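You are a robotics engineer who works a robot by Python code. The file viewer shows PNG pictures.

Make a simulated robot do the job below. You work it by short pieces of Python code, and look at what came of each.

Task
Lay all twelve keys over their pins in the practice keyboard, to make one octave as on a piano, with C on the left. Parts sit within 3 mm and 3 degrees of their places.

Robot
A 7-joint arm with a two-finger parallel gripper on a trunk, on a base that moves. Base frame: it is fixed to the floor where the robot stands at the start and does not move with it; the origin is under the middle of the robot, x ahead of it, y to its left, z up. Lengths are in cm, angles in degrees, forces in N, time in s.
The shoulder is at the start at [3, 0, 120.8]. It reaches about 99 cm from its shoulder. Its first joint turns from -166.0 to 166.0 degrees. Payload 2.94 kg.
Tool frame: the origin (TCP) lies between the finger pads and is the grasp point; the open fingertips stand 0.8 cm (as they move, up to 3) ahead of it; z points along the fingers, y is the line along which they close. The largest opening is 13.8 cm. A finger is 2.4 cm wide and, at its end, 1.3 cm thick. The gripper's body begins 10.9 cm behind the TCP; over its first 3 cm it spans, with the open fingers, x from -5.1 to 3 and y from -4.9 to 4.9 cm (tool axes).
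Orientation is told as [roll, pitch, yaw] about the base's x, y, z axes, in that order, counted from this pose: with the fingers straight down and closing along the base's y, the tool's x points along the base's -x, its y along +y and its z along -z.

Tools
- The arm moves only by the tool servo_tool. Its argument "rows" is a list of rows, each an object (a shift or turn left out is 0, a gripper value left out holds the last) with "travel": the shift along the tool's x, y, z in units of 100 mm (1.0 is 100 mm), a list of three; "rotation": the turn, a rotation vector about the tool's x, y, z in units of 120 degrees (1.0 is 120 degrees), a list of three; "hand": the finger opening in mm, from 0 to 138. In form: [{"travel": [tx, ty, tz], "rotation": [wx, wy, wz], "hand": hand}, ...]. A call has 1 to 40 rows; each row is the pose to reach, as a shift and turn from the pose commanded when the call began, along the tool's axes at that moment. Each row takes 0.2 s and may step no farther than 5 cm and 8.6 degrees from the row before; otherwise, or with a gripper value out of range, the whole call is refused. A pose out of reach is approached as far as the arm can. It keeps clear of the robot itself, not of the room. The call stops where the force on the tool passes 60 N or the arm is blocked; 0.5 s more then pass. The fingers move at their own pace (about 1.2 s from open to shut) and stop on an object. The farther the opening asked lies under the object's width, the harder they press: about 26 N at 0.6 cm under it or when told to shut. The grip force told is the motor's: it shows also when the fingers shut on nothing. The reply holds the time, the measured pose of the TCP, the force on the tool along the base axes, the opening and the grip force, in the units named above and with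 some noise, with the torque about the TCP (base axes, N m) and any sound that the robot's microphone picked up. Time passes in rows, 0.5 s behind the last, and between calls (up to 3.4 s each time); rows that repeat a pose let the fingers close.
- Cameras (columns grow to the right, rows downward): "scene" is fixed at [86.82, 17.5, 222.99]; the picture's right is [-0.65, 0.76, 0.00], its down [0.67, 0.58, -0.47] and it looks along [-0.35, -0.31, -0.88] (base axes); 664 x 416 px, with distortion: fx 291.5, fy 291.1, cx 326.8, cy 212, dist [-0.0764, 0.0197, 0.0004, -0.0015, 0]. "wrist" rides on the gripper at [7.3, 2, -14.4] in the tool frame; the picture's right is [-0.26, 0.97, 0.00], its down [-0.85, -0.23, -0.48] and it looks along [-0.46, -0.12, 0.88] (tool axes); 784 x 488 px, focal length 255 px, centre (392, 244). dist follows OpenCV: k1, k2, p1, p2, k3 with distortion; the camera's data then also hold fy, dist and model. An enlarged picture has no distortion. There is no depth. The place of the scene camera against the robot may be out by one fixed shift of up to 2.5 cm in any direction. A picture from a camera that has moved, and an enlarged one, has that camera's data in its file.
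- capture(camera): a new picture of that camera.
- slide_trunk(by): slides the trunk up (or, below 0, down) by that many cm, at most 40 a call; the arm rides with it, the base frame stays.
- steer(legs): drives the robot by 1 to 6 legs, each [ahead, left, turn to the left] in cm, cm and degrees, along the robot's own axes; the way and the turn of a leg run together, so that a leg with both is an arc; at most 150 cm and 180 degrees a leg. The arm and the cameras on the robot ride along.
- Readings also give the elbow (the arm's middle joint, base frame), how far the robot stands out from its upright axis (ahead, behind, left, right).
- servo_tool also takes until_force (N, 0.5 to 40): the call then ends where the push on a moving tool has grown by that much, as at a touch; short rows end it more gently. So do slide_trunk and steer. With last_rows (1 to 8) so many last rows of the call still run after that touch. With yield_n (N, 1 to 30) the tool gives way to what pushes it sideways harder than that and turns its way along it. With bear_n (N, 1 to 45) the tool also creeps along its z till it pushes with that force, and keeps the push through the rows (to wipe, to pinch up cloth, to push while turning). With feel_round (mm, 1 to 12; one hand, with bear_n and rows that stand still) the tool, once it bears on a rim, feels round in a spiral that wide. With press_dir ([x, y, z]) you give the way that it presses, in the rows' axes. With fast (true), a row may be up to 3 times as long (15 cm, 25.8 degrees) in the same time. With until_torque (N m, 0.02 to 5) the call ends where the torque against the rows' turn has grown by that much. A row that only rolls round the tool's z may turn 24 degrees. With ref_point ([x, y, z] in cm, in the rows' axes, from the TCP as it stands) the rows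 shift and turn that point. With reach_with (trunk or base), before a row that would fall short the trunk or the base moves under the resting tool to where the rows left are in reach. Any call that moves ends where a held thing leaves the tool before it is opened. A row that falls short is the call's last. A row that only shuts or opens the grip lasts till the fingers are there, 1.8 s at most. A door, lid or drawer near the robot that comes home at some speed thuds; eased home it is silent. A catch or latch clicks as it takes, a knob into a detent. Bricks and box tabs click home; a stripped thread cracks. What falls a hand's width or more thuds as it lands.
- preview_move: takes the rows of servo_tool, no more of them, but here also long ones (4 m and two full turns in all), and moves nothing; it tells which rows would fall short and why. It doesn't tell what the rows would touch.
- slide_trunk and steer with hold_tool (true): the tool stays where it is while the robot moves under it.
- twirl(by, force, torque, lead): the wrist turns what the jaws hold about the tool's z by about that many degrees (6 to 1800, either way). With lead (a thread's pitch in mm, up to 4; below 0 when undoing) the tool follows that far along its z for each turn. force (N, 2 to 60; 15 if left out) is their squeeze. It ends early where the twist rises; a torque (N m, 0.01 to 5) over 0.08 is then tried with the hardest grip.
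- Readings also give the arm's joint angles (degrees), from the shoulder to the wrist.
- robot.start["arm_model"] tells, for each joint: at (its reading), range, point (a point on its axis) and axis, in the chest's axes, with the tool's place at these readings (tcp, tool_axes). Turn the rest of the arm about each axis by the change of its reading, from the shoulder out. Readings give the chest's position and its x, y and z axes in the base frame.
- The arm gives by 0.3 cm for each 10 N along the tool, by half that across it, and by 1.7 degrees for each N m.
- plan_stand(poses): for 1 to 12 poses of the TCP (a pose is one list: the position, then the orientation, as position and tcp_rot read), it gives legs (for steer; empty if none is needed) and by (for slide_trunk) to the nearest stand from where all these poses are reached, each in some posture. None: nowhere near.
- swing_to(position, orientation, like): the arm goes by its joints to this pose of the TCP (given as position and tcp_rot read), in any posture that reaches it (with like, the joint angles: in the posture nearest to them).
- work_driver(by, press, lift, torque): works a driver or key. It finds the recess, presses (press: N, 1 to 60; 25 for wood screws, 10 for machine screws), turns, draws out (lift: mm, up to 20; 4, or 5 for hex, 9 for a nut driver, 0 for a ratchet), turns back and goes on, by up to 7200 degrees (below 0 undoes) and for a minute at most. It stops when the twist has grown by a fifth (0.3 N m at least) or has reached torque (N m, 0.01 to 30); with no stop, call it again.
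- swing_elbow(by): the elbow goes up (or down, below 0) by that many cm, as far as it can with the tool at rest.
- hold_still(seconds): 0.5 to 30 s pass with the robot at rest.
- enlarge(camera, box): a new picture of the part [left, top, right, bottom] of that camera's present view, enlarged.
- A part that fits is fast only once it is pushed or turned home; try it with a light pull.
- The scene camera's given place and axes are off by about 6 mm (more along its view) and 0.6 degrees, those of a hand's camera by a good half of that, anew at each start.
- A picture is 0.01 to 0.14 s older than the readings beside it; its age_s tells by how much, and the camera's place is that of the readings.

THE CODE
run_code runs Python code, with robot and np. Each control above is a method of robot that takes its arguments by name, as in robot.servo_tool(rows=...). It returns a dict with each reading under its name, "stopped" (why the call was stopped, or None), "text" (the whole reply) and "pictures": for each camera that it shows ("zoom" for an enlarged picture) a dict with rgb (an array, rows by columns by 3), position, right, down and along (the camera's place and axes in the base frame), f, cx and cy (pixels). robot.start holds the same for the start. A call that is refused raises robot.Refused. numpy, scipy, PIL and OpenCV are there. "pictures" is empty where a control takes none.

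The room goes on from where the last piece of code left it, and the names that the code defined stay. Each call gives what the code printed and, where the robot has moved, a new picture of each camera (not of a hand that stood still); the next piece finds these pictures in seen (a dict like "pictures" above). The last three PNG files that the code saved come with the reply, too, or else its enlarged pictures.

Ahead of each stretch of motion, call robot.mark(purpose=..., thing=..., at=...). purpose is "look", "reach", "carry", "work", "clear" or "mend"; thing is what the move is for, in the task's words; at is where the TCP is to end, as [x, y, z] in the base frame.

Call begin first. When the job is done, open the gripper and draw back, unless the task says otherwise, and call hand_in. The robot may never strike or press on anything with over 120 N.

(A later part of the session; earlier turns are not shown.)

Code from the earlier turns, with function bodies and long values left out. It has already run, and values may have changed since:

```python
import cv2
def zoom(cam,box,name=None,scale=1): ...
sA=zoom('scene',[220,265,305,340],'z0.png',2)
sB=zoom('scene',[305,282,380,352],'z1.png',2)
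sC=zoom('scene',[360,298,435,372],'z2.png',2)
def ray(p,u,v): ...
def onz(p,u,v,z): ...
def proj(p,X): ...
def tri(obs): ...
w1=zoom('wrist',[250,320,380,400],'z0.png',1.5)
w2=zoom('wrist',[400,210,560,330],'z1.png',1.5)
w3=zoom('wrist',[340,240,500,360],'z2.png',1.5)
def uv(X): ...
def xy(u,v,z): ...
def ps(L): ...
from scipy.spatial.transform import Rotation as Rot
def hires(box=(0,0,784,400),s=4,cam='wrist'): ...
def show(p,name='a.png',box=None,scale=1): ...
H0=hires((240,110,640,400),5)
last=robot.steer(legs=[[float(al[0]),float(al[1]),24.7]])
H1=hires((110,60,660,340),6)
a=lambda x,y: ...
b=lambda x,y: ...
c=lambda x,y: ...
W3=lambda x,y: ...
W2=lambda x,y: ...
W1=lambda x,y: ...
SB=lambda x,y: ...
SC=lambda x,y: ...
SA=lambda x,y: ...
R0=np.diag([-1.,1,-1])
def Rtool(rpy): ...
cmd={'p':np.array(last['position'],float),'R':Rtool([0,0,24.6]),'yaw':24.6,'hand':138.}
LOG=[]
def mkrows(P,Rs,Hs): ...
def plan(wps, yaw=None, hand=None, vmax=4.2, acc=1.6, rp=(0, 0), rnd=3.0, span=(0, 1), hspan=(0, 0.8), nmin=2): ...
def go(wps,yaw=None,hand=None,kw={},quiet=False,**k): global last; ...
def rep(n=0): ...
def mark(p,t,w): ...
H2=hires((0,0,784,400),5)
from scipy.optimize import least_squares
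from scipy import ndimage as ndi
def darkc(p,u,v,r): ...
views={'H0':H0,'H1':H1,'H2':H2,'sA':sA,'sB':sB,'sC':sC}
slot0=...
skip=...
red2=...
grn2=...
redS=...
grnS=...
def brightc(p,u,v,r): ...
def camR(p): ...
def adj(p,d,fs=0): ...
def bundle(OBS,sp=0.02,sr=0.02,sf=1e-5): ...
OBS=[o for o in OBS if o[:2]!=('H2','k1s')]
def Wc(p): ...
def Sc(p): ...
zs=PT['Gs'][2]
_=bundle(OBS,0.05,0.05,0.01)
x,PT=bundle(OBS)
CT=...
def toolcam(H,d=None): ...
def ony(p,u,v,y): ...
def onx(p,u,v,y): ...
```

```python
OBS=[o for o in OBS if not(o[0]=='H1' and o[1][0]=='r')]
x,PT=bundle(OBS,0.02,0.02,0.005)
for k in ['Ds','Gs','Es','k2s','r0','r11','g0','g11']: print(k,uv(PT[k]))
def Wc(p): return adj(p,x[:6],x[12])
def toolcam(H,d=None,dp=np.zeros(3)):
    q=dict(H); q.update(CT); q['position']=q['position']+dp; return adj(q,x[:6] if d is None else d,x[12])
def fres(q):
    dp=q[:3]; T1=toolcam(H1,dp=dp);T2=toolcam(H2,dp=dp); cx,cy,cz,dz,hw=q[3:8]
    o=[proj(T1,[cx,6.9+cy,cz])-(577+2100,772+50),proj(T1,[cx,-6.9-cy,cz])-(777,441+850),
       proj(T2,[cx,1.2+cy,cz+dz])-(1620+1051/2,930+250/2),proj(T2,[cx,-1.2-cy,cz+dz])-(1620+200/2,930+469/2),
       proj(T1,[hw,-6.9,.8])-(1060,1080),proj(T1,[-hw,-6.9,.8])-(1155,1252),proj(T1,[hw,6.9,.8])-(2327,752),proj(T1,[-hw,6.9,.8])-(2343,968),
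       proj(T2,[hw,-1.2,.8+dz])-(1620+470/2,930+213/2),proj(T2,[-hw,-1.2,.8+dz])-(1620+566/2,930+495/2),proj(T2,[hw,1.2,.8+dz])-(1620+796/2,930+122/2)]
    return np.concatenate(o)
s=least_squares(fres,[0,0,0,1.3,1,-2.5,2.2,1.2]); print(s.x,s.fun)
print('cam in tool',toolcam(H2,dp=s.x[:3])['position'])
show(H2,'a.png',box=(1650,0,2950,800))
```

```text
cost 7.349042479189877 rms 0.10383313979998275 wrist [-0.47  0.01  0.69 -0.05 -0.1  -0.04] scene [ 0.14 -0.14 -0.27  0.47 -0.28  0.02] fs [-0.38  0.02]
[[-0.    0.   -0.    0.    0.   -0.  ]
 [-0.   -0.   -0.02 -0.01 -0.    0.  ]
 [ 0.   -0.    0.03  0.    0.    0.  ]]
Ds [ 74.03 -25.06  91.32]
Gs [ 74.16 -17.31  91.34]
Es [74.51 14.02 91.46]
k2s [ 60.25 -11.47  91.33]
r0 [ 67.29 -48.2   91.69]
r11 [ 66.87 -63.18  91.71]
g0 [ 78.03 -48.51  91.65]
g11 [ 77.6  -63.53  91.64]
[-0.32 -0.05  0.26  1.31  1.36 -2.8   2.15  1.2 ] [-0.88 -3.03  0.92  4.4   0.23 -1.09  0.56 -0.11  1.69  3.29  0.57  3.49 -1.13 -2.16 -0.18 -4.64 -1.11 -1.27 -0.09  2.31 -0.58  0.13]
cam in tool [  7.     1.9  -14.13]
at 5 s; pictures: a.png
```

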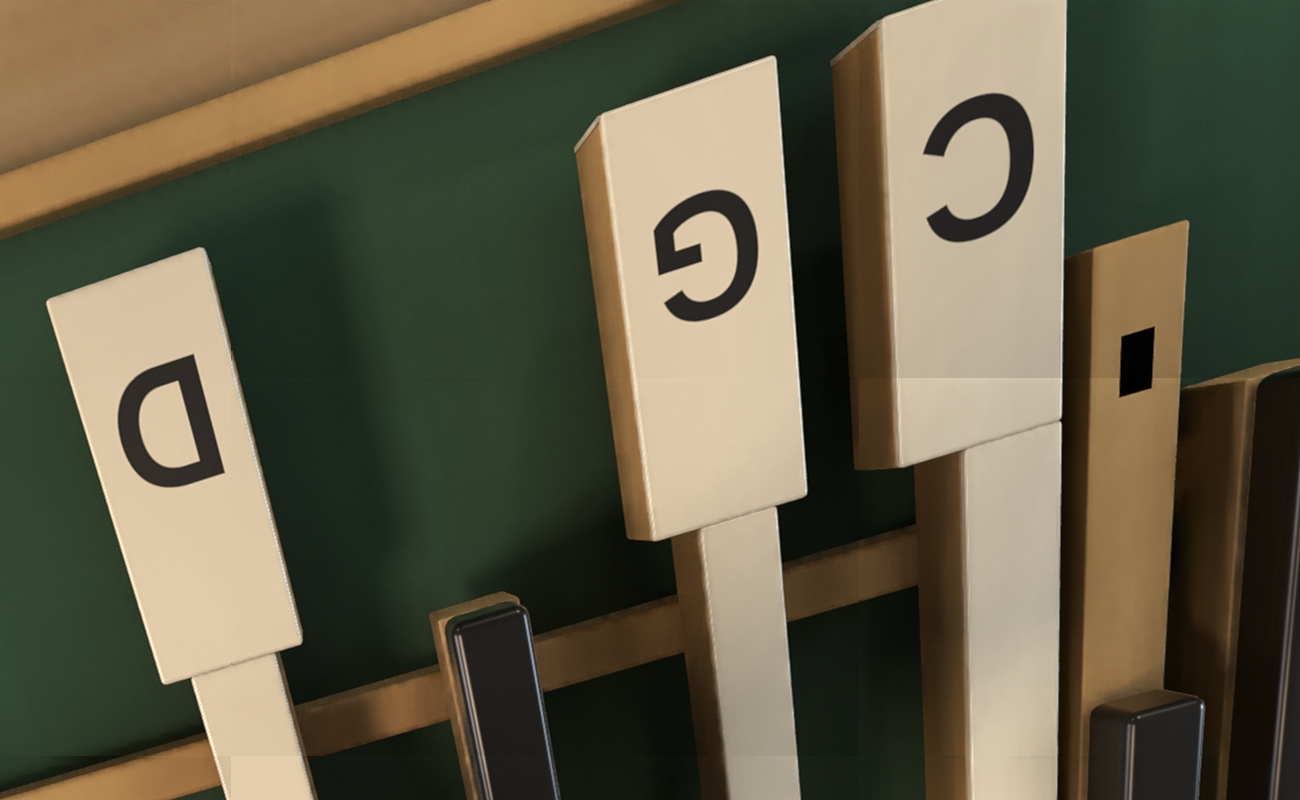

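```python
HE=x[:6].copy(); HE[3:]+=camR(CT).T@s.x[:3]; FS=x[12]; print(HE)
import inspect
def bundle(OBS,sp=0.02,sr=0.02,sf=0.005,t0=HE[3:].copy(),st=0.05):
    names=sorted({o[1] for o in OBS}); names=[n for n in names if len({o[0][0]+(o[0] if o[0][0]=='H' else '') for o in OBS if o[1]==n})>1]
    O=[o for o in OBS if o[1] in names]; hv=sorted({o[0] for o in O if o[0][0]=='H'})
    X0=np.array([tri([(views[o[0]],o[2],o[3]) for o in O if o[1]==n])[0] for n in names])
    grp={n:([names.index(o[1]) for o in O if o[0]==n],np.array([o[2:] for o in O if o[0]==n])) for n in {o[0] for o in O}}
    nb=14+6*len(hv)
    def cam(x,n): return adj(views[n],x[:6]+x[14+6*hv.index(n):20+6*hv.index(n)],x[12]) if n[0]=='H' else adj(views[n],x[6:12],x[13])
    def res(x):
        X=x[nb:].reshape(-1,3); out=[(proj(cam(x,n),X[ix])-q).ravel()/0.5 for n,(ix,q) in grp.items()]
        out+= [x[:3]/0.5,(x[3:6]-t0)/st,x[6:9]/0.6,x[9:12]/1.5,x[12:14]/sf,(x[14:nb].reshape(-1,6)/([sr]*3+[sp]*3)).ravel()]
        return np.concatenate(out)
    s=least_squares(res,np.r_[np.zeros(3),t0,np.zeros(nb-6),X0.ravel()],loss='soft_l1',f_scale=2)
    x=s.x; print('cost',s.cost,'rms',np.sqrt(np.mean(s.fun[:2*len(O)]**2))*0.5,'wrist',x[:6],'scene',x[6:12],'fs',x[12:14]*100); print(x[14:nb].reshape(-1,6))
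    return x,dict(zip(names,x[nb:].reshape(-1,3))),{n:cam(x,n) for n in grp}
x,PT,CV=bundle(OBS)
for k in ['Ds','Gs','Es','k2s','r0','r11','g0','g11']: print(k,uv(PT[k]))
a=lambda x_,y:(CV['H1'],x_+1000,y+400); c=lambda x_,y:(CV['H1'],x_,y+850)
W3=lambda x_,y:(Wc(w3),x_/1.5,y/1.5); W2=lambda x_,y:(Wc(w2),x_/1.5,y/1.5); W1=lambda x_,y:(Wc(w1),x_/1.5,y/1.5)
SB=lambda x_,y:(CV['sB'],x_/2,y/2); SA=lambda x_,y:(CV['sA'],x_/2,y/2)
h=lambda x_,y:(CV['H2'],x_+1650,y); g=lambda x_,y:(CV['H2'],x_,y+800); m=lambda x_,y:(CV['H2'],x_/0.7+1000,y/0.7+300)
pts={'D FR':[h(46,302),a(297,309),W3(271,343)],'D FL':[h(205,247),a(384,285),W3(323,310)],
'D BR':[h(163,686),a(370,492),W3(373,437)],'D BL':[h(303,644),a(450,472)],'D tR':[h(192,679),a(386,489)],'D tL':[h(277,653),a(434,477)],
'D ivR':[m(694,620),a(499,777)],'D rearR':[m(742,781),a(558,926),W3(648,662)],'D knob':[m(736,697),a(530,850),W3(604,640),SB(458,496)],
'G FR top':[h(601,116),a(592,227),W3(457,221)],'G FR bot':[h(574,151),a(593,213),W3(457,189)],
'C BR top':[h(901,467),a(783,387),W3(652,264)],
'k1 frontR':[h(430,612),a(531,453)],
'fr inner FL top':[g(609,81),c(633,141),W1(516,258),SA(944,173)],
'red R front':[g(281,664),c(331,503)],
'back L':[g(1268,1003),c(1003,758),SA(722,736)],
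'bot FL':[g(792,26),c(725,94),W1(578,153)],
'felt R rear':[g(100,442),c(238,352),W1(218,547)],
}
for k,o in pts.items():
    X,e=tri(o); print(k.ljust(15),uv(X),e)
# rail heights from the pin feet
for nm,key,q in (('red','r0',(921,533)),('red','r11',(328,680)),('green','g0',(1194,885)),('green','g11',(677,985))):
    zz=np.linspace(88,91,61); d=[np.linalg.norm(proj(CV['H2'],[*PT[key][:2],z_])-(q[0],q[1]+800)) for z_ in zz]; print(nm,zz[np.argmin(d)],min(d))
print('slot',[uv(onz(*h(*q),PT['k2s'][2])) for q in [(1121,338),(1155,326),(1152,387),(1119,398)]])
```

```text
[-0.47  0.01  0.69 -0.02  0.06  0.33]
cost 8.190093811971277 rms 0.11561781735067247 wrist [-0.39  0.05  0.45 -0.03  0.05  0.33] scene [ 0.13 -0.31 -0.43  0.61 -0.04  0.  ] fs [-0.58  0.02]
[[-0.01  0.01 -0.    0.    0.   -0.01]
 [ 0.   -0.01 -0.02 -0.01 -0.    0.01]
 [ 0.01  0.    0.02  0.01  0.   -0.  ]]
Ds [ 74.3  -25.08  91.06]
Gs [ 74.4  -17.31  91.07]
Es [74.62 14.05 91.15]
k2s [ 60.45 -11.52  91.07]
r0 [ 67.64 -48.26  91.47]
r11 [ 67.27 -63.26  91.51]
g0 [ 78.39 -48.54  91.41]
g11 [ 78.02 -63.57  91.42]
D FR            [ 55.68 -26.1   91.01] [0.03, 0.02, 0.03]
D FL            [ 55.68 -23.8   91.16] [0.01, 0.04, 0.04]
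D BR            [ 60.73 -26.14  91.1 ] [0.02, 0.03, 0.03]
D BL            [ 60.76 -23.87  91.11] [0.01, 0.01]
D tR            [ 60.77 -25.68  91.03] [0.01, 0.01]
D tL            [ 60.76 -24.29  91.19] [0.02, 0.02]
D ivR           [ 70.02 -25.72  91.11] [0.0, 0.0]
D rearR         [ 75.71 -25.78  91.  ] [0.06, 0.03, 0.09]
D knob          [ 71.59 -25.08  92.92] [0.03, 0.03, 0.01, 0.01]
G FR top        [ 55.75 -18.42  91.18] [0.02, 0.04, 0.04]
G FR bot        [ 55.76 -18.44  89.47] [0.01, 0.03, 0.02]
C BR top        [ 60.84 -14.89  91.25] [0.01, 0.03, 0.03]
k1 frontR       [ 60.95 -21.79  90.59] [0.06, 0.06]
fr inner FL top [ 58.11 -47.07  90.52] [0.05, 0.03, 0.03, 0.02]
red R front     [ 66.78 -64.37  90.09] [0.08, 0.08]
back L          [ 81.56 -47.52  91.7 ] [0.03, 0.11, 0.13]
bot FL          [ 58.11 -45.79  87.95] [0.0, 0.01, 0.01]
felt R rear     [ 61.37 -64.15  89.28] [0.1, 0.05, 0.05]
red 90.3 0.8754255801423627
red 90.4 5.302707387316708
green 90.4 3.7137488168799204
green 90.35 2.598489998884555
slot [array([ 60.09, -11.75,  91.07]), array([ 60.08, -11.29,  91.07]), array([ 60.82, -11.3 ,  91.07]), array([ 60.83, -11.76,  91.07])]
at 5 s; pictures: none, as the robot has not moved
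```

```python
HE=x[:6].copy(); FS=x[12]
def Wc(p): return adj(p,HE,FS)
def tcp(p=None):
    if p is None: p=last['pictures'].get('wrist') or robot.capture(camera='wrist')['pictures']['wrist']
    R=camR(p)@camR(CT).T; P=p['position']-R@CT['position']
    return uv(P),Rot.from_matrix(R@R0).as_euler('xyz',degrees=True),R
def rep(n=0):
    P,e,_=tcp()
    LOG.append((dict(cmd),{k:v for k,v in last.items() if k!='pictures'},P,e))
    print(n,'t',last['clock'],'cmd',uv(cmd['p']),np.r_[cmd['rp'],cmd['yaw']],'cam',P,e,'read',uv(last['position']),'F',last['wrist_force'],'T',last['wrist_torque'],'w',last['width'],last['grip_force'])
    if 'sound' in last['text'] or 'heard' in last['text']: print([l for l in last['text'].split('\n') if 'sound' in l or 'heard' in l])
def grip(h):
    global last
    last=robot.servo_tool(rows=[{'hand':float(h)}]); cmd['hand']=h
    if last['stopped']: print('STOPPED',last['stopped'])
    rep(1)
rep()
P,e,_=tcp(); off=uv(cmd['p'])-P; oy=cmd['yaw']-e[2]
tg=np.array([65.8,-25.02,93.46])
mark('reach','key D',tg)
go([tg+off],yaw=24.3+oy,acc=1.0)
grip(8)
H3=hires((250,0,560,290),5); H3['r']=last
show(H3,'a.png',scale=0.8)
```

```text
0 t 4.8 cmd [ 66.2 -25.2  98.5] [ 0.   0.  24.3] cam [ 66.19 -25.34  98.41] [ 0.13 -0.09 24.5 ] read [ 66.25 -25.35  98.49] F [0.1, -0.8, 0.4] T [-0.01, -0.03, 0.02] w 2.39 0.0
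5 t 6.2 cmd [ 65.81 -24.88  93.55] [ 0.   0.  24.1] cam [ 65.89 -25.    93.46] [ 0.1  -0.07 23.76] read [ 65.67 -24.88  93.55] F [-0.2, -0.3, -0.4] T [-0.02, -0.01, -0.02] w 2.39 0.2
1 t 6.9 cmd [ 65.81 -24.88  93.55] [ 0.   0.  24.1] cam [ 65.89 -25.03  93.44] [ 0.11 -0.08 23.76] read [ 65.68 -24.91  93.53] F [0.5, 0.2, 0.1] T [-0.02, -0.02, 0.01] w 1.34 22.5
at 7 s; pictures: scene, wrist, a.png
```

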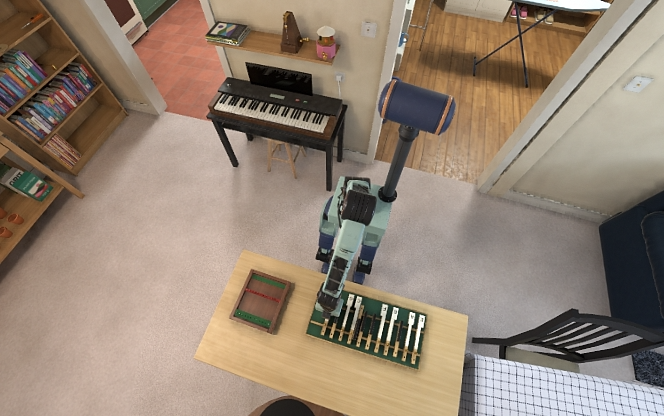

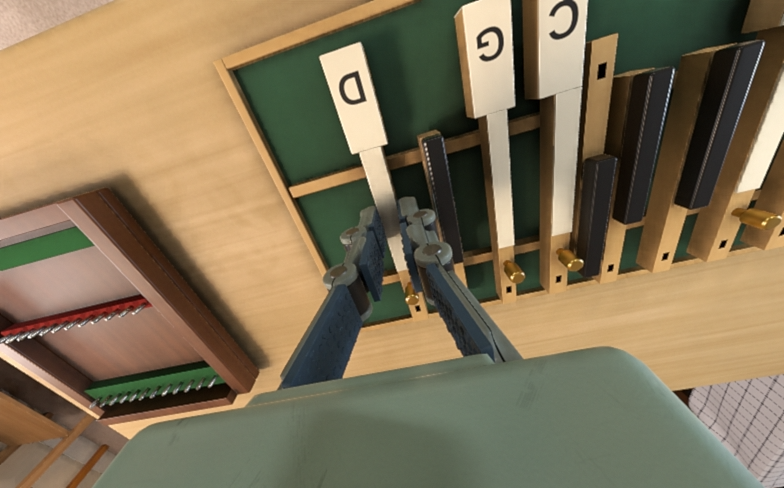

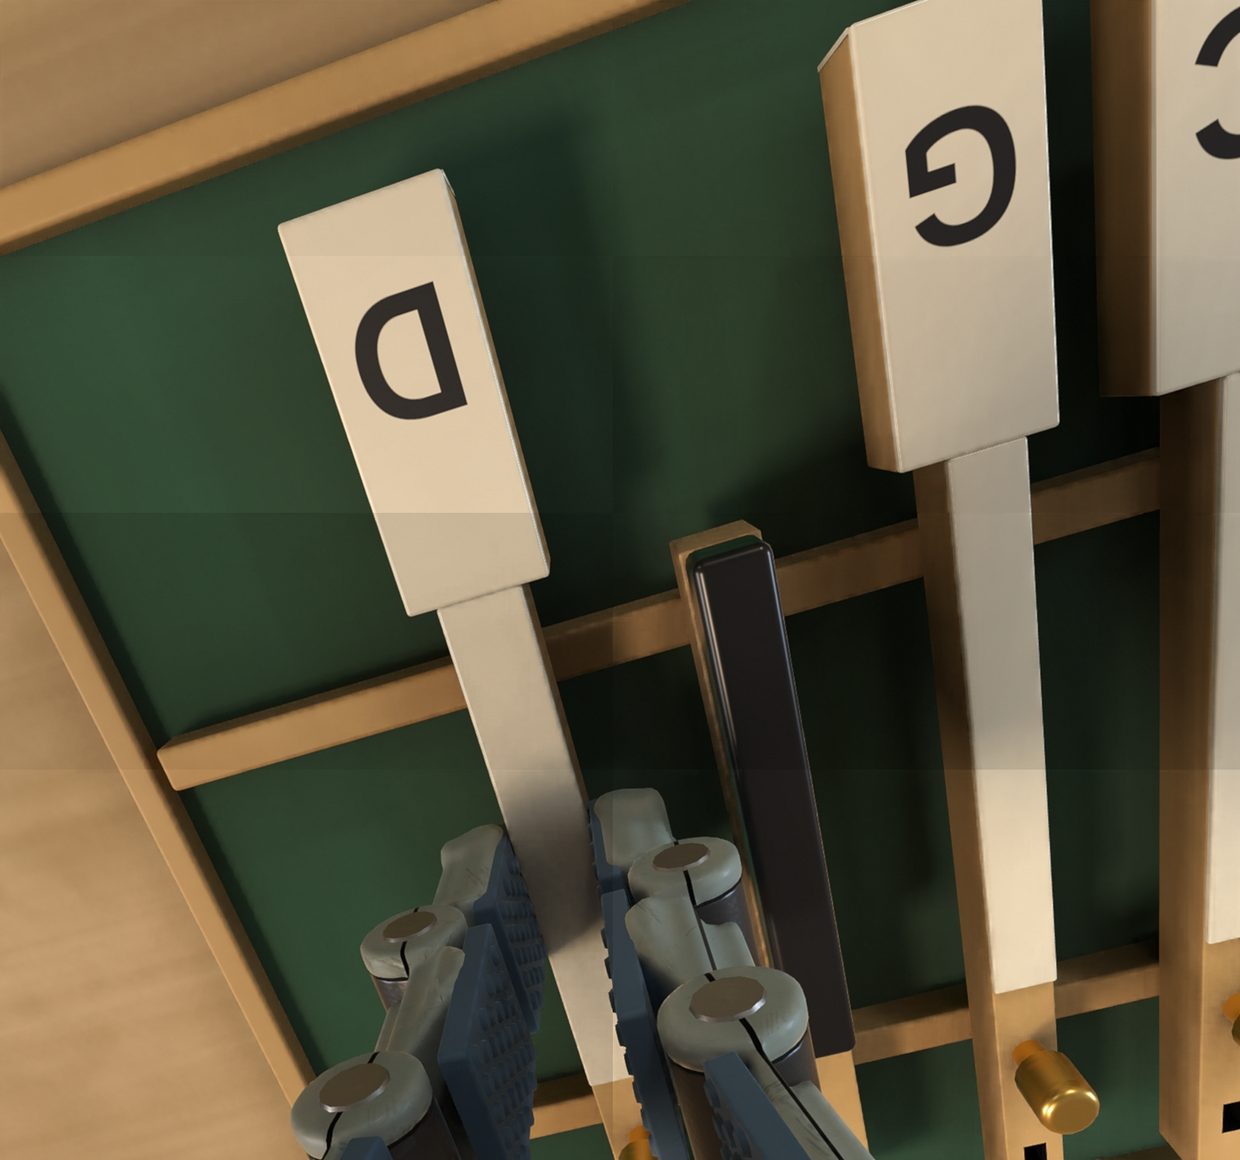

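```python
H3=hires((0,0,784,430),5); H3['r']=last; views['H3']=H3
for k in ['G','C','k2','k3','k4','F']:
    q=proj(Wc(H3),PT[k+'s']); r_=darkc(H3,q[0],q[1],55 if k=='k2' else 32)
    if r_: OBS.append(('H3',k+'s',r_[1],r_[2])); print(k,np.array(r_[1:3])-q,r_[3])
for i in range(10):
    q=proj(Wc(H3),PT[f'r{i}']); q2=brightc(H3,q[0],q[1],12); print(i,np.array(q2)-q,end=' '); OBS.append(('H3',f'r{i}',*q2))
print()
x,PT,CV=bundle(OBS,0.05,0.05)
for k in ['Ds','Gs','Es','k2s','r0','r11','g0','g11']: print(k,uv(PT[k]))
def seatpos(i,back=8.5):
    g_,r_=uv(PT[f'g{i}']),uv(PT[f'r{i}']); d=(g_-r_)/np.linalg.norm(g_-r_); return g_-back*d
t=seatpos(2); print(t)
p0=uv(cmd['p'])
mark('carry','key D',(t[0],t[1],94.5))
go([(p0[0],p0[1],99),(t[0],t[1],99),(t[0],t[1],96.3)],yaw=23.25)
H4=hires((0,0,600,400),5); H4['r']=last; views['H4']=H4
show(H4,'a.png',box=(200,100,2700,2000),scale=0.6)
```

```text
G [-7.76  8.18] 909
C [-8.81  9.32] 980
k3 [-10.12  10.49] 1056
0 [ 4.35 -4.66] 1 [ 0.19 -2.4 ] 2 [-1.44 -1.9 ] 3 [-1.85 -2.02] 4 [-2.26 -1.66] 5 [-1.7 -2.4] 6 [-2.15 -2.93] 7 [-2.19 -3.31] 8 [-1.59 -3.81] 9 [-1.93 -4.1 ] 
cost 27.810383950036595 rms 0.24034177151291428 wrist [-0.57  0.02  0.29 -0.02  0.06  0.33] scene [ 0.21 -0.45 -0.41  0.8   0.3  -0.06] fs [-0.12  0.06]
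[[-0.01  0.02  0.01  0.01  0.01 -0.02]
 [ 0.   -0.02 -0.   -0.03 -0.01  0.01]
 [-0.02 -0.05  0.14  0.    0.03  0.04]
 [ 0.02  0.05 -0.14  0.01 -0.04 -0.03]]
Ds [ 74.45 -25.15  91.03]
Gs [ 74.55 -17.4   91.01]
Es [74.75 13.95 90.99]
k2s [ 60.6  -11.63  91.03]
r0 [ 67.87 -48.5   91.25]
r11 [ 67.45 -63.37  91.48]
g0 [ 78.57 -48.62  91.39]
g11 [ 78.2  -63.66  91.43]
[ 69.99 -51.18  91.46]
11 t 9.6 cmd [ 69.99 -51.18  96.3 ] [ 0.    0.   23.25] cam [ 69.95 -51.26  96.48] [-0.15  0.05 23.36] read [ 70.11 -51.09  96.4 ] F [0.2, -0.6, -0.4] T [0.01, -0.04, 0.0] w 1.34 22.1
at 10 s; pictures: scene, wrist, a.png
```

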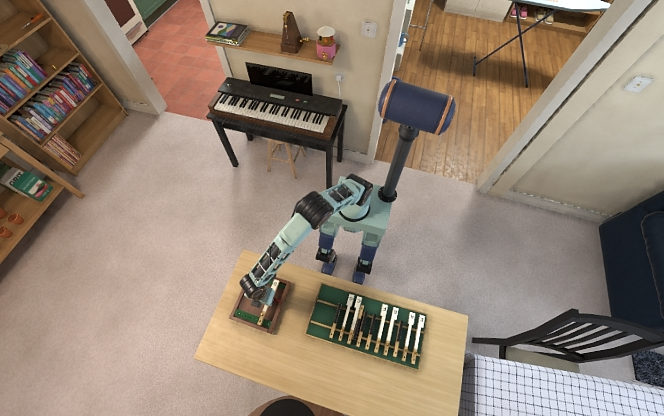

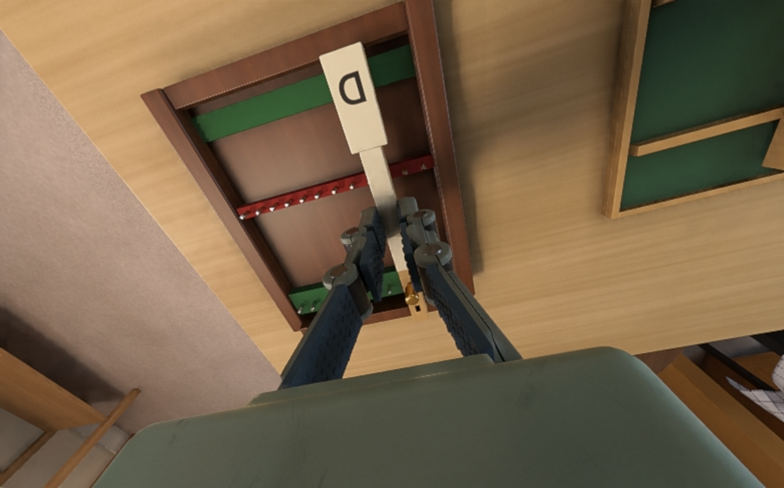

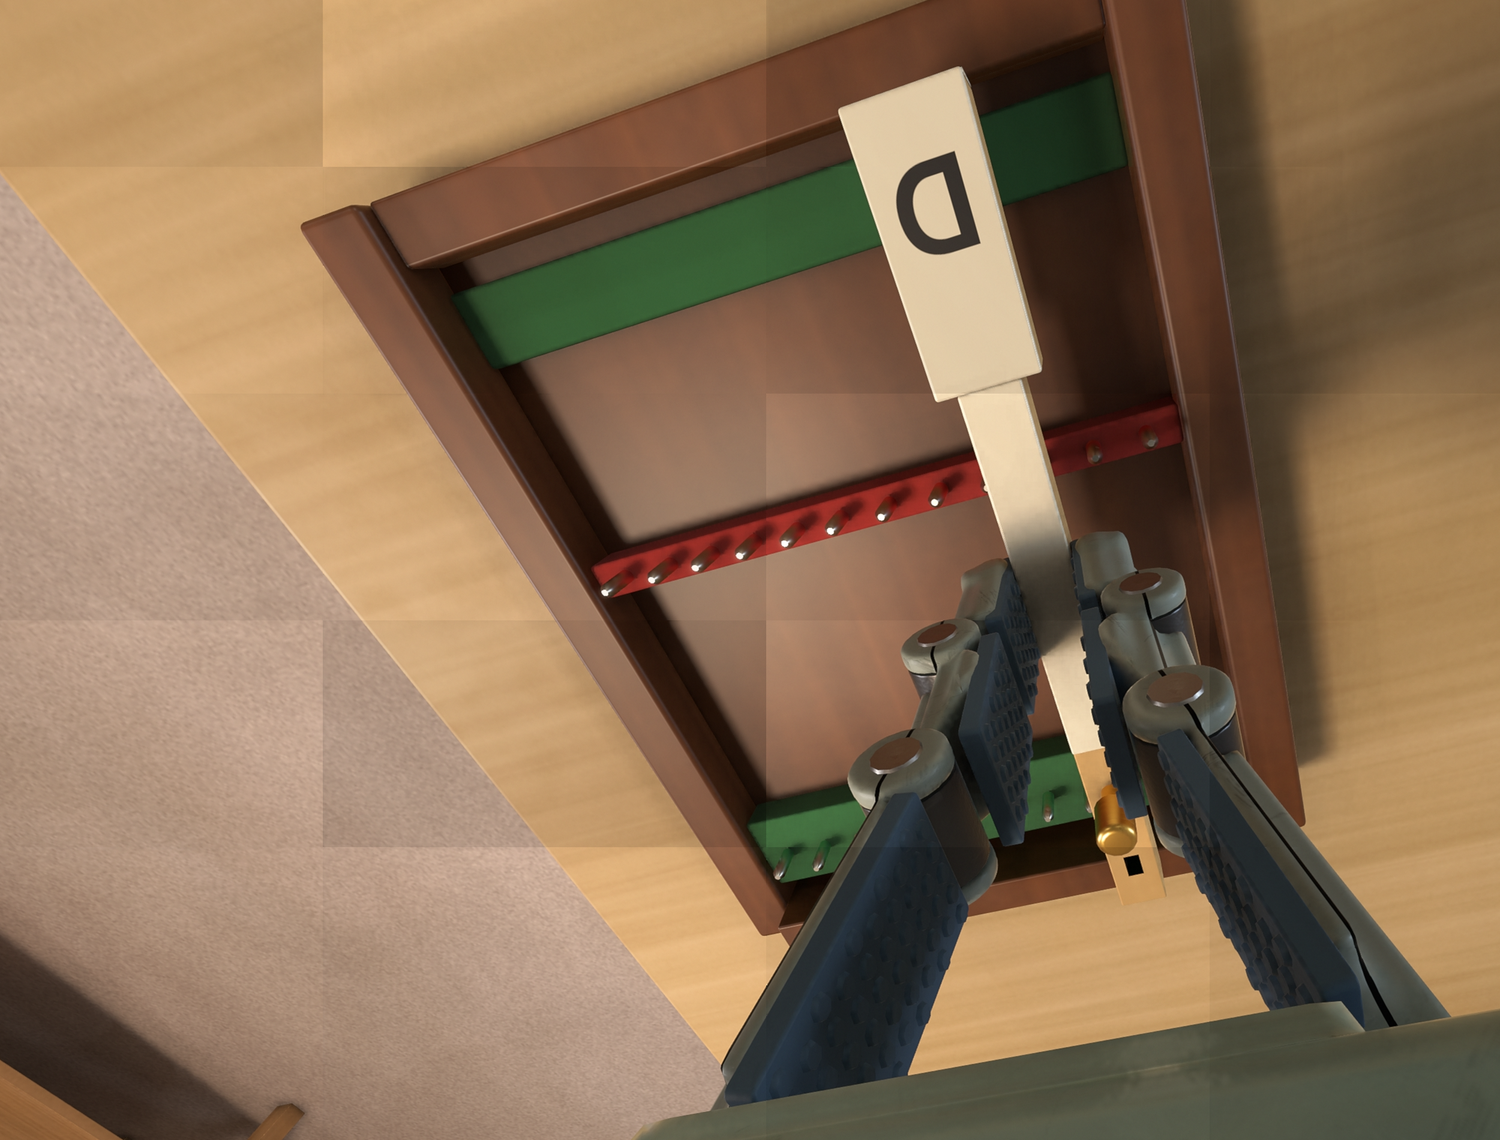

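```python
def feat(p,kind):
    key='_'+kind
    if key not in p:
        a=p['rgb'].astype(np.float32)+8
        if kind=='luma': f=np.log(a[...,1])
        elif kind=='lin': f=a[...,0]/100
        elif kind=='blue': f=a[...,2]/100
        elif kind=='red': f=2*(a[...,0]-a[...,1])/(a[...,0]+a[...,1])
        p[key]=cv2.GaussianBlur(f,(0,0),1.0)
    return p[key]
def edges(view,cam,A,B,D,kind,srch=10,n=40,thr=0.03,mask=None):
    # points on the picture edge near the line A-B; the feature rises along the 3D direction D
    f=feat(view,kind); t=np.linspace(0,1,n)[:,None]; X=A+(B-A)*t; q=proj(cam,X); d=q[-1]-q[0]; d/=np.linalg.norm(d); nr=np.array([-d[1],d[0]])
    if (proj(cam,X[n//2]+0.1*D)-q[n//2])@nr<0: nr=-nr
    s=np.arange(-srch,srch+.01,0.5); out=[]
    for c_ in q:
        if not(srch+6<c_[0]<f.shape[1]-srch-6 and srch+6<c_[1]<f.shape[0]-srch-6): continue
        if mask is not None and mask[int(c_[1]),int(c_[0])]: continue
        G=c_+s[:,None,None]*nr+np.arange(-3,4)[None,:,None]*d-0.5
        pr=ndi.map_coordinates(f,[G[...,1],G[...,0]],order=1).mean(1); g_=ndi.gaussian_filter1d(np.gradient(pr)*2,1); i=np.argmax(g_)
        if i in(0,len(s)-1) or g_[i]<thr: continue
        k=0.5*(g_[i-1]-g_[i+1])/(g_[i-1]-2*g_[i]+g_[i+1]); out.append(c_+(s[i]+0.5*k)*nr)
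    out=np.array(out).reshape(-1,2)
    if len(out)>5:   # keep the dominant straight line
        best=None; rng=np.random.default_rng(0)
        for _ in range(80):
            i,j=rng.choice(len(out),2,replace=False); dd=out[j]-out[i]; dd/=np.linalg.norm(dd); ok=np.abs((out-out[i])@[-dd[1],dd[0]])<0.7
            if best is None or ok.sum()>best.sum(): best=ok
        out=out[best]
    return out if len(out)>5 else out[:0]
def ldist(cam,A,B,D,Q,r=0):
    # signed distance in px of picture points from the line's picture; r: edge radius, bulging along D
    R=np.stack([cam['right'],cam['down'],cam['along']],1); o=cam['position']
    nrm=np.cross(A-o,B-o); nrm/=np.linalg.norm(nrm)
    if nrm@D<0: nrm=-nrm
    if r: nrm2=np.cross(A+r*nrm-o,B+r*nrm-o); nrm=nrm2/np.linalg.norm(nrm2)*np.sign(nrm2@nrm)
    l=R.T@nrm
    return ((Q[:,0]-cam['cx'])*l[0]+(Q[:,1]-cam['cy'])*l[1]+cam['f']*l[2])/np.hypot(l[0],l[1])
def handmask(H):
    k=H['f']/254.8; m=np.zeros(H['rgb'].shape[:2],np.uint8)
    poly=np.array([(355,205),(415,190),(440,210),(458,245),(530,345),(640,340),(784,420),(784,488),(80,488),(140,415),(272,385),(318,270),(336,228)],float)
    cv2.fillPoly(m,[((poly-(392,244))*k+(H['cx'],H['cy'])).astype(np.int32)],1); return m>0
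def lite(p): return {k:p[k] for k in ('position','right','down','along','f','cx','cy')}
def inframe(cam,O,R):
    q=lite(cam); q['position']=R.T@(cam['position']-O)
    for k in ('right','down','along'): q[k]=R.T@cam[k]
    return q
FO=xy(78.25,-56.05,90.3); FRm=Rot.from_euler('z',23.25,degrees=True).as_matrix()
pb0=7.5-np.r_[0,np.cumsum([1.385,1.385,1.42,1.40,1.45,1.39,1.29,1.29,1.29,1.30,1.40])]
FM=dict(ar=-10.75,ct=1.2,cg=1.2,bw=9.85,cw=0.15,af=-20.25,cs=-0.45,ab=3.2,cb=1.3,b0=0.,arr=-10.25,aff=-16.4,cf=-1.0,aft=-18.3,ag=-1.9,cfl=-1.3,arf=-11.25)
ea,eb,ec=np.eye(3)
def flines(M):
    v=np.array; b0=M['b0']
    return {'R':(v([-19.8,b0-M['bw'],M['cw']]),v([2,b0-M['bw'],M['cw']]),-eb,'luma',0.12),
     'L':(v([-19.8,b0+M['bw'],M['cw']]),v([2.5,b0+M['bw'],M['cw']]),eb,'luma',0.12),
     'F':(v([M['af'],-8,M['cs']]),v([M['af'],8,M['cs']]),-ea,'luma',0.12),
     'B':(v([M['ab'],-8,M['cb']]),v([M['ab'],8,M['cb']]),ea,'luma',0.12),
     'rr':(v([M['arr'],-8,0]),v([M['arr'],8,0]),-ea,'red',0),
     'rf':(v([M['arf'],-8,M['cfl']]),v([M['arf'],7,M['cfl']]),ea,'red',0),
     'ff':(v([M['aff'],-7.8,M['cf']]),v([M['aff'],7,M['cf']]),ea,'red',0),
     'gf':(v([M['ag'],-7.8,M['cfl']]),v([M['ag'],7,M['cfl']]),-ea,'red',0)}
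def overlay(view,cam,lines,E,pts,name,box=None,scale=0.6):
    im=view['rgb'].copy()
    for l in lines.values():
        q=proj(cam,np.array(l[:2])); cv2.line(im,tuple(q[0].astype(int)),tuple(q[1].astype(int)),(0,255,255),1)
    for Q in E.values():
        for q in Q: cv2.circle(im,tuple(q.astype(int)),3,(255,0,255),-1)
    for q in pts: cv2.circle(im,tuple(np.array(q).astype(int)),2,(0,0,255),-1)
    show(im,name,box,scale)
cam4=inframe(Wc(H4),FO,FRm); L=flines(FM)
pins=lambda M,pb:(np.array([[M['ar'],b_,M['ct']] for b_ in pb]),np.array([[0,b_,M['cg']] for b_ in pb]))
E={k:edges(H4,cam4,*l[:4],srch=25,mask=handmask(H4)) for k,l in L.items()}
overlay(H4,cam4,L,E,np.r_[proj(cam4,pins(FM,pb0)[0]),proj(cam4,pins(FM,pb0)[1])],'a.png',(600,0,2500,1750),0.6)
show(H4,'b.png',(1150,740,2200,1130),1.4)
show(H4,'c.png',(1420,1330,2200,1680),1.6)
```

```text
at 10 s; pictures: a.png, b.png, c.png
```

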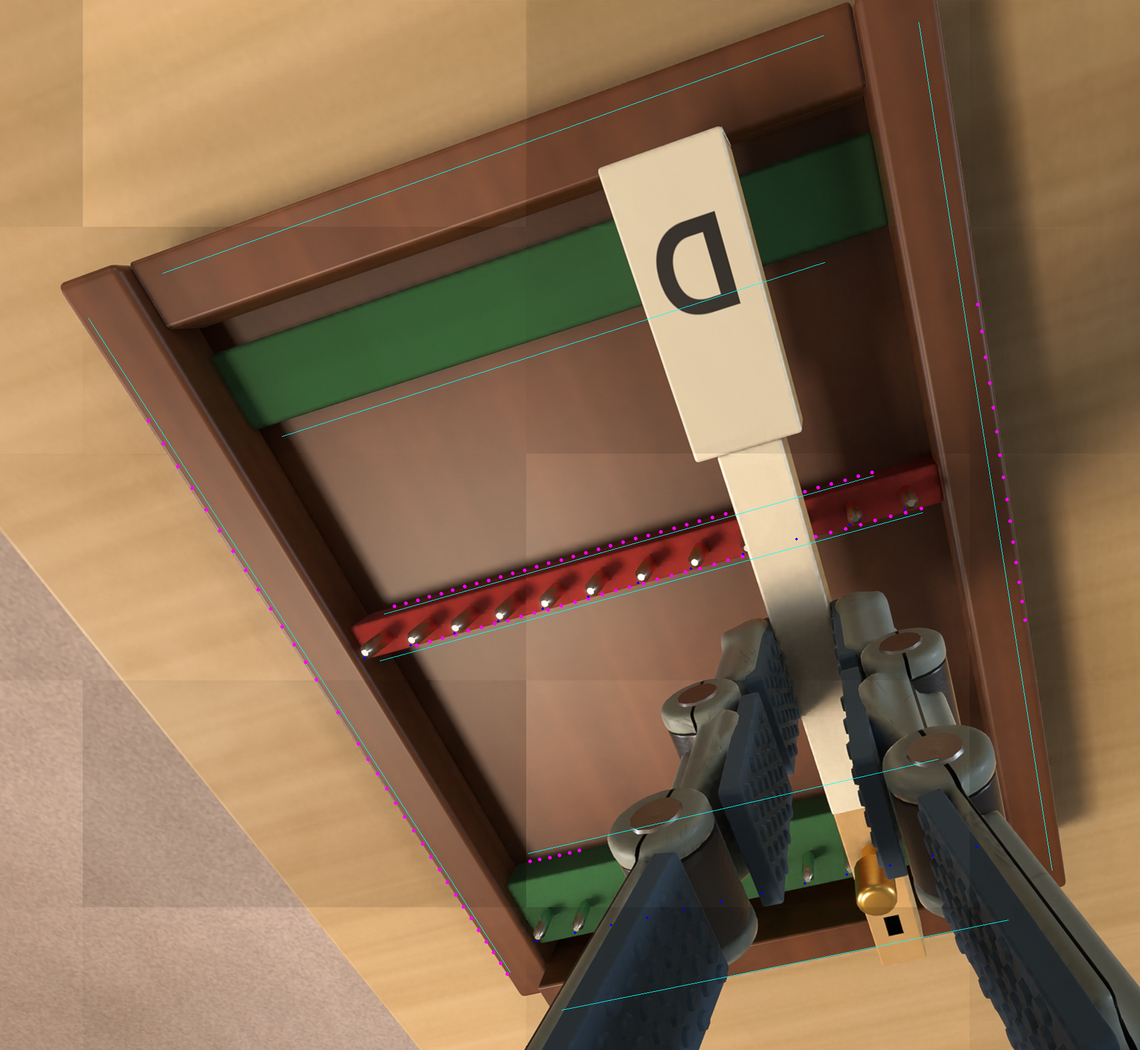

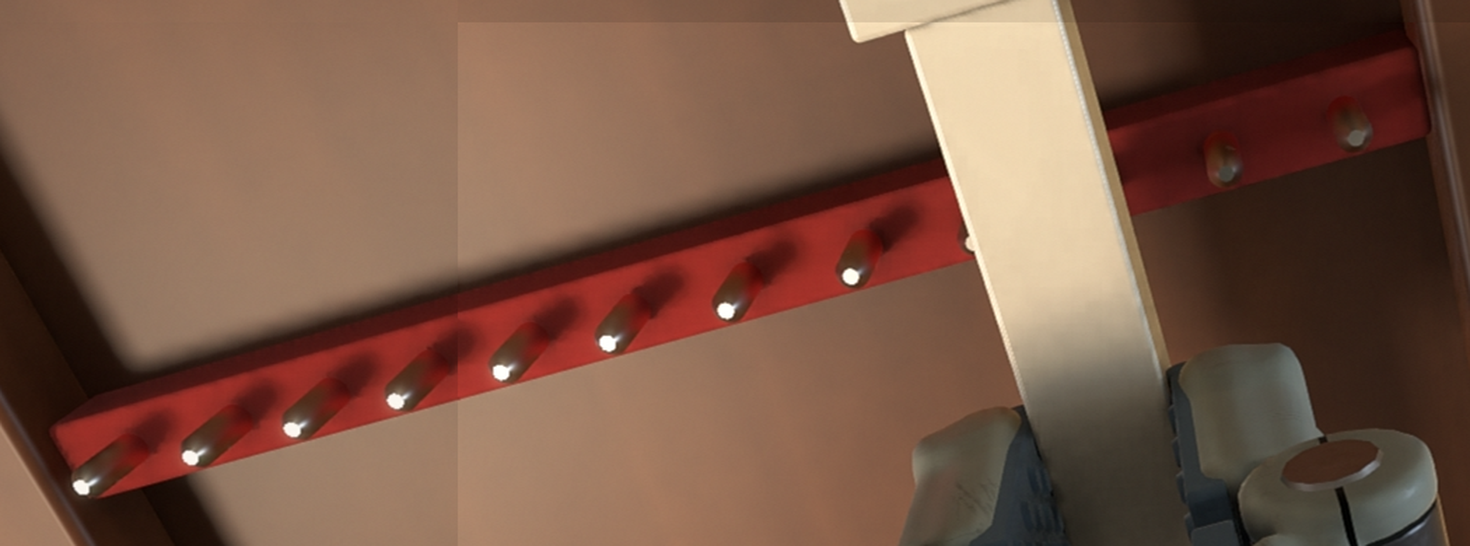

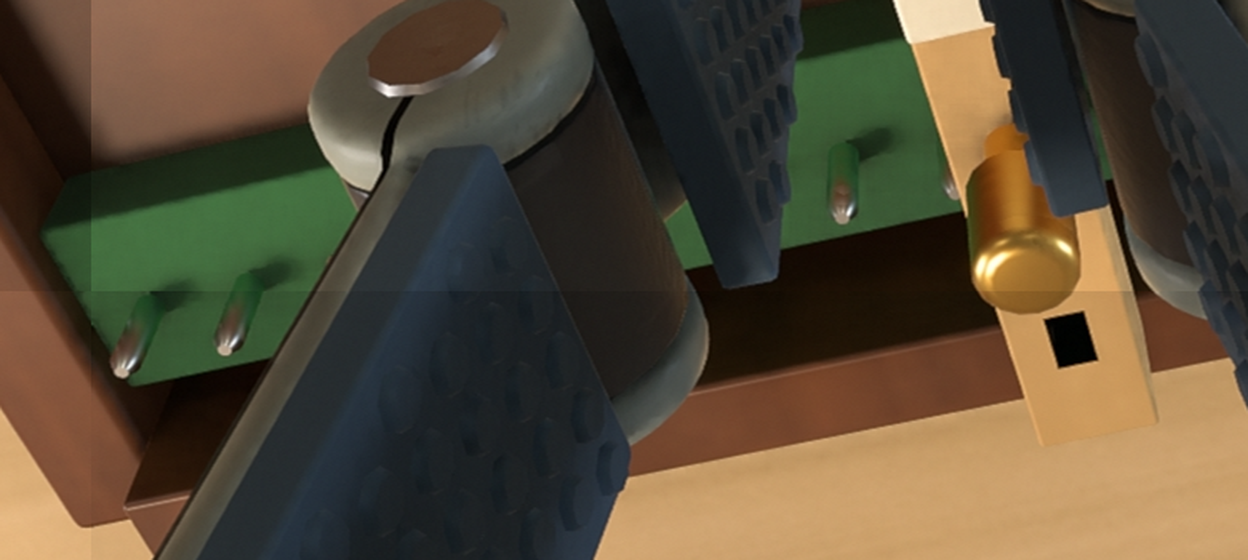

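```python
FP={n:{o[1]:np.array(o[2:]) for o in OBS if o[0]==n and o[1][0] in 'rg' and o[1][1].isdigit()} for n in ('H2','H3','sA')}
for k in ('r0','r1'): FP['H3'].pop(k)
FP['H4']={}
for i,q in {0:(1356,137),1:(1226,173),4:(851,276),5:(726,311),6:(607,342),7:(501,372),8:(396,401),9:(292,429),10:(190,458),11:(81,488)}.items():
    q=np.array(q)/1.4+(1150,740); FP['H4'][f'r{i}']=np.array(brightc(H4,*q,8)) if i>1 else q+0.3
for i,q in {4:(844,218),10:(226,350),11:(122,373)}.items(): FP['H4'][f'g{i}']=np.array(q)/1.6+(1420.3,1330.3)
FM.update(af=-20.65,bw=9.95,aff=-16.9,b0=0.0)
use={'H4':['R','L','F','B','rr','rf','ff','gf'],'H2':['R','B','rr','rf','ff','gf'],'H3':['B','rr','rf','ff','gf'],'H1':['R','rr','rf','ff'],'sA':['R','F']}
CF={n:inframe(Wc(views[n]) if n[0]=='H' else CV[n],FO,FRm) for n in use}
def fitframe(srch,free):
    global FM,pb,CFit,fsx,EE
    L=flines(FM); EE={n:{k:edges(views[n],CFit[n],*L[k][:4],srch=srch if n!='sA' else min(srch,6),n=80,mask=handmask(views[n]) if n in('H3','H4') else None) for k in use[n]} for n in use}
    ns=list(use); nf=len(free)
    def un(z):
        M=dict(FM); M.update(zip(free,z[:nf])); return M,z[nf:nf+12],{n:adj(CF[n],z[nf+13+6*i:nf+19+6*i],z[nf+12] if n[0]=='H' else 0) for i,n in enumerate(ns)}
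    def res(z,v=False):
        M,pb,C=un(z); L=flines(M); Pr,Pg=pins(M,pb); o=[]
        for i,n in enumerate(ns):
            for k,Q in EE[n].items():
                if len(Q):
                    d=ldist(C[n],*L[k][:3],Q,L[k][4]); o.append(d/0.5*np.sqrt(3/len(Q)))
                    if v: print(n,k,len(Q),round(d.mean(),1),round(d.std(),1),end=' | ')
            for k,q in FP.get(n,{}).items():
                d=proj(C[n],(Pr if k[0]=='r' else Pg)[int(k[1:])])-q; o.append(d/(0.5 if k[0]=='r' else 1.0))
                if v and np.abs(d).max()>1: print(n,k,d,end=' | ')
            o.append(z[nf+13+6*i:nf+19+6*i]/([0.2]*3+[0.08]*3))
        o.append([z[nf+12]/0.005,(pb[0]+pb[11])/0.01,(M['cs']+0.45)/0.3])
        return np.concatenate(o)
    s=least_squares(res,np.r_[[FM[k] for k in free],pb0,0,np.zeros(6*len(ns))],loss='soft_l1',f_scale=2)
    FM,pb,CFit=un(s.x); fsx=s.x[nf+12]
    if srch<10: res(s.x,True); print('\n',{k:round(float(v),3) for k,v in FM.items()},pb,np.diff(pb),fsx,FS,s.cost); print(s.x[nf+13:].reshape(-1,6))
CFit=dict(CF); free=['ar','ct','cg','bw','cw','af','cs','ab','cb','b0','arr','aff','cf','ag','cfl','arf']
fitframe(28,free); fitframe(12,free); fitframe(5,free)
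```

```text
H4 rr 65 -0.1 0.4 | H4 rf 69 0.1 0.2 | H4 ff 63 0.0 0.2 | H4 gf 10 0.3 0.2 | H4 g4 [-1.24 -0.5 ] | H4 g11 [ 0.19 -1.57] | H2 rr 29 0.2 0.3 | H2 rf 77 -0.1 0.3 | H2 ff 78 -0.1 0.2 | H2 gf 80 -0.4 0.2 | H3 rr 16 -0.1 0.2 | H3 rf 73 -0.1 0.2 | H3 ff 52 0.1 0.1 | H3 gf 77 0.1 0.1 | H1 rr 30 0.1 0.2 | H1 rf 76 0.1 0.1 | H1 ff 76 -0.0 0.1 | sA R 80 0.0 0.1 | sA F 80 0.0 0.1 | 
 {'ar': -10.734, 'ct': 1.218, 'cg': 1.161, 'bw': 8.116, 'cw': -0.083, 'af': -20.353, 'cs': -0.45, 'ab': 3.086, 'cb': 1.368, 'b0': -1.93, 'arr': -10.26, 'aff': -16.556, 'cf': -0.883, 'aft': -18.3, 'ag': -1.587, 'cfl': -1.018, 'arf': -11.269} [ 7.52  6.12  4.72  3.31  1.9   0.45 -0.95 -2.24 -3.53 -4.82 -6.11 -7.52] [-1.41 -1.4  -1.41 -1.41 -1.45 -1.41 -1.29 -1.29 -1.29 -1.29 -1.41] 0.0036213013924079255 -0.0057952420233984185 20.04322927428646
[[-0.08 -0.1  -0.1  -0.08  0.1   0.09]
 [-0.09 -0.08  0.09  0.02  0.07  0.  ]
 [-0.15 -0.04 -0.18  0.05 -0.04 -0.05]
 [-0.13 -0.   -0.02  0.01  0.03 -0.  ]
 [ 0.03  0.06  0.05  0.   -0.    0.  ]]
at 10 s; pictures: none, as the robot has not moved
```

```python
def sil(cam,l):
    A,B,D,kind,r=l; o=cam['position']; n=np.cross(A-o,B-o); n/=np.linalg.norm(n); n*=np.sign(n@D); return A+r*n,B+r*n,D,kind
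def fitframe(srch,free):
    global FM,pb,CFit,fsx,EE
    L=flines(FM); EE={n:{k:edges(views[n],CFit[n],*sil(CFit[n],L[k]),srch=srch if n!='sA' else min(srch,6),n=80,thr=0.02,mask=handmask(views[n]) if n not in('H1','H2','sA') else None) for k in use[n]} for n in use}
    ns=list(use); nf=len(free)
    def un(z):
        M=dict(FM); M.update(zip(free,z[:nf])); return M,z[nf:nf+12],{n:adj(CF[n],z[nf+13+6*i:nf+19+6*i],z[nf+12] if n[0]=='H' else 0) for i,n in enumerate(ns)}
    def res(z,v=False):
        M,pb,C=un(z); L=flines(M); Pr,Pg=pins(M,pb); o=[]
        for i,n in enumerate(ns):
            for k,Q in EE[n].items():
                if len(Q):
                    d=ldist(C[n],*L[k][:3],Q,L[k][4]); o.append(d/0.5*np.sqrt(3/len(Q)))
                    if v: print(n,k,len(Q),round(d.mean(),1),round(d.std(),1),end=' | ')
            for k,q in FP.get(n,{}).items():
                d=proj(C[n],(Pr if k[0]=='r' else Pg)[int(k[1:])])-q; o.append(d/(0.5 if k[0]=='r' else 1.0))
                if v and np.abs(d).max()>1: print(n,k,d,end=' | ')
            o.append(z[nf+13+6*i:nf+19+6*i]/([0.2]*3+[0.08]*3))
        o.append([z[nf+12]/0.005,(pb[0]+pb[11])/0.01,(M['cs']+0.45)/0.3,M['b0']/0.05])
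        return np.concatenate(o)
    s=least_squares(res,np.r_[[FM[k] for k in free],pb0,0,np.zeros(6*len(ns))],loss='soft_l1',f_scale=2)
    FM,pb,CFit=un(s.x); fsx=s.x[nf+12]
    if srch<10: res(s.x,True); print('\n',{k:round(float(v),3) for k,v in FM.items()},pb,np.diff(pb),fsx,FS,s.cost); print(s.x[nf+13:].reshape(-1,6))
FM.update(bw=9.9,b0=0,cw=0.15,af=-20.35)
fitframe(20,free); fitframe(10,free); fitframe(5,free)
overlay(H4,CFit['H4'],flines(FM),EE['H4'],np.r_[proj(CFit['H4'],pins(FM,pb)[0]),proj(CFit['H4'],pins(FM,pb)[1])],'a.png',(600,0,2500,1750),0.5)
show(H4,'b.png',(1560,180,2000,800),1.5)
```

```text
H4 R 71 -0.1 0.4 | H4 L 47 -0.0 0.2 | H4 F 80 0.0 0.1 | H4 rr 65 -0.1 0.4 | H4 rf 68 0.1 0.2 | H4 ff 63 0.0 0.2 | H4 gf 10 0.2 0.2 | H4 g4 [-1.34 -0.52] | H4 g11 [ 0.11 -1.6 ] | H2 R 64 0.0 0.1 | H2 B 80 -0.0 0.0 | H2 rr 29 0.1 0.3 | H2 rf 77 -0.1 0.3 | H2 ff 76 -0.1 0.2 | H2 gf 80 -0.4 0.2 | H3 B 19 0.0 0.1 | H3 rr 18 -0.0 0.4 | H3 rf 73 -0.0 0.2 | H3 ff 52 0.1 0.1 | H3 gf 77 0.1 0.1 | H1 R 68 -0.0 0.1 | H1 rr 32 0.0 0.3 | H1 rf 78 0.1 0.1 | H1 ff 77 -0.0 0.2 | sA R 80 0.3 0.1 | sA F 80 0.0 0.1 | 
 {'ar': -10.739, 'ct': 1.22, 'cg': 1.158, 'bw': 9.871, 'cw': 0.259, 'af': -20.357, 'cs': -0.466, 'ab': 3.055, 'cb': 1.402, 'b0': -0.022, 'arr': -10.266, 'aff': -16.567, 'cf': -0.876, 'aft': -18.3, 'ag': -1.593, 'cfl': -1.015, 'arf': -11.277} [ 7.53  6.12  4.72  3.31  1.9   0.45 -0.96 -2.24 -3.53 -4.83 -6.12 -7.53] [-1.41 -1.4  -1.41 -1.41 -1.45 -1.41 -1.29 -1.29 -1.29 -1.29 -1.41] 0.003254114047973549 -0.0057952420233984185 23.101381377343635
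[[-0.04 -0.1  -0.11 -0.08  0.11  0.08]
 [-0.05 -0.08  0.09  0.03  0.08 -0.01]
 [-0.13 -0.05 -0.2   0.07 -0.05 -0.06]
 [-0.12 -0.04 -0.04 -0.    0.04  0.  ]
 [ 0.03  0.06  0.05 -0.01 -0.    0.01]]
at 10 s; pictures: a.png, b.png
```

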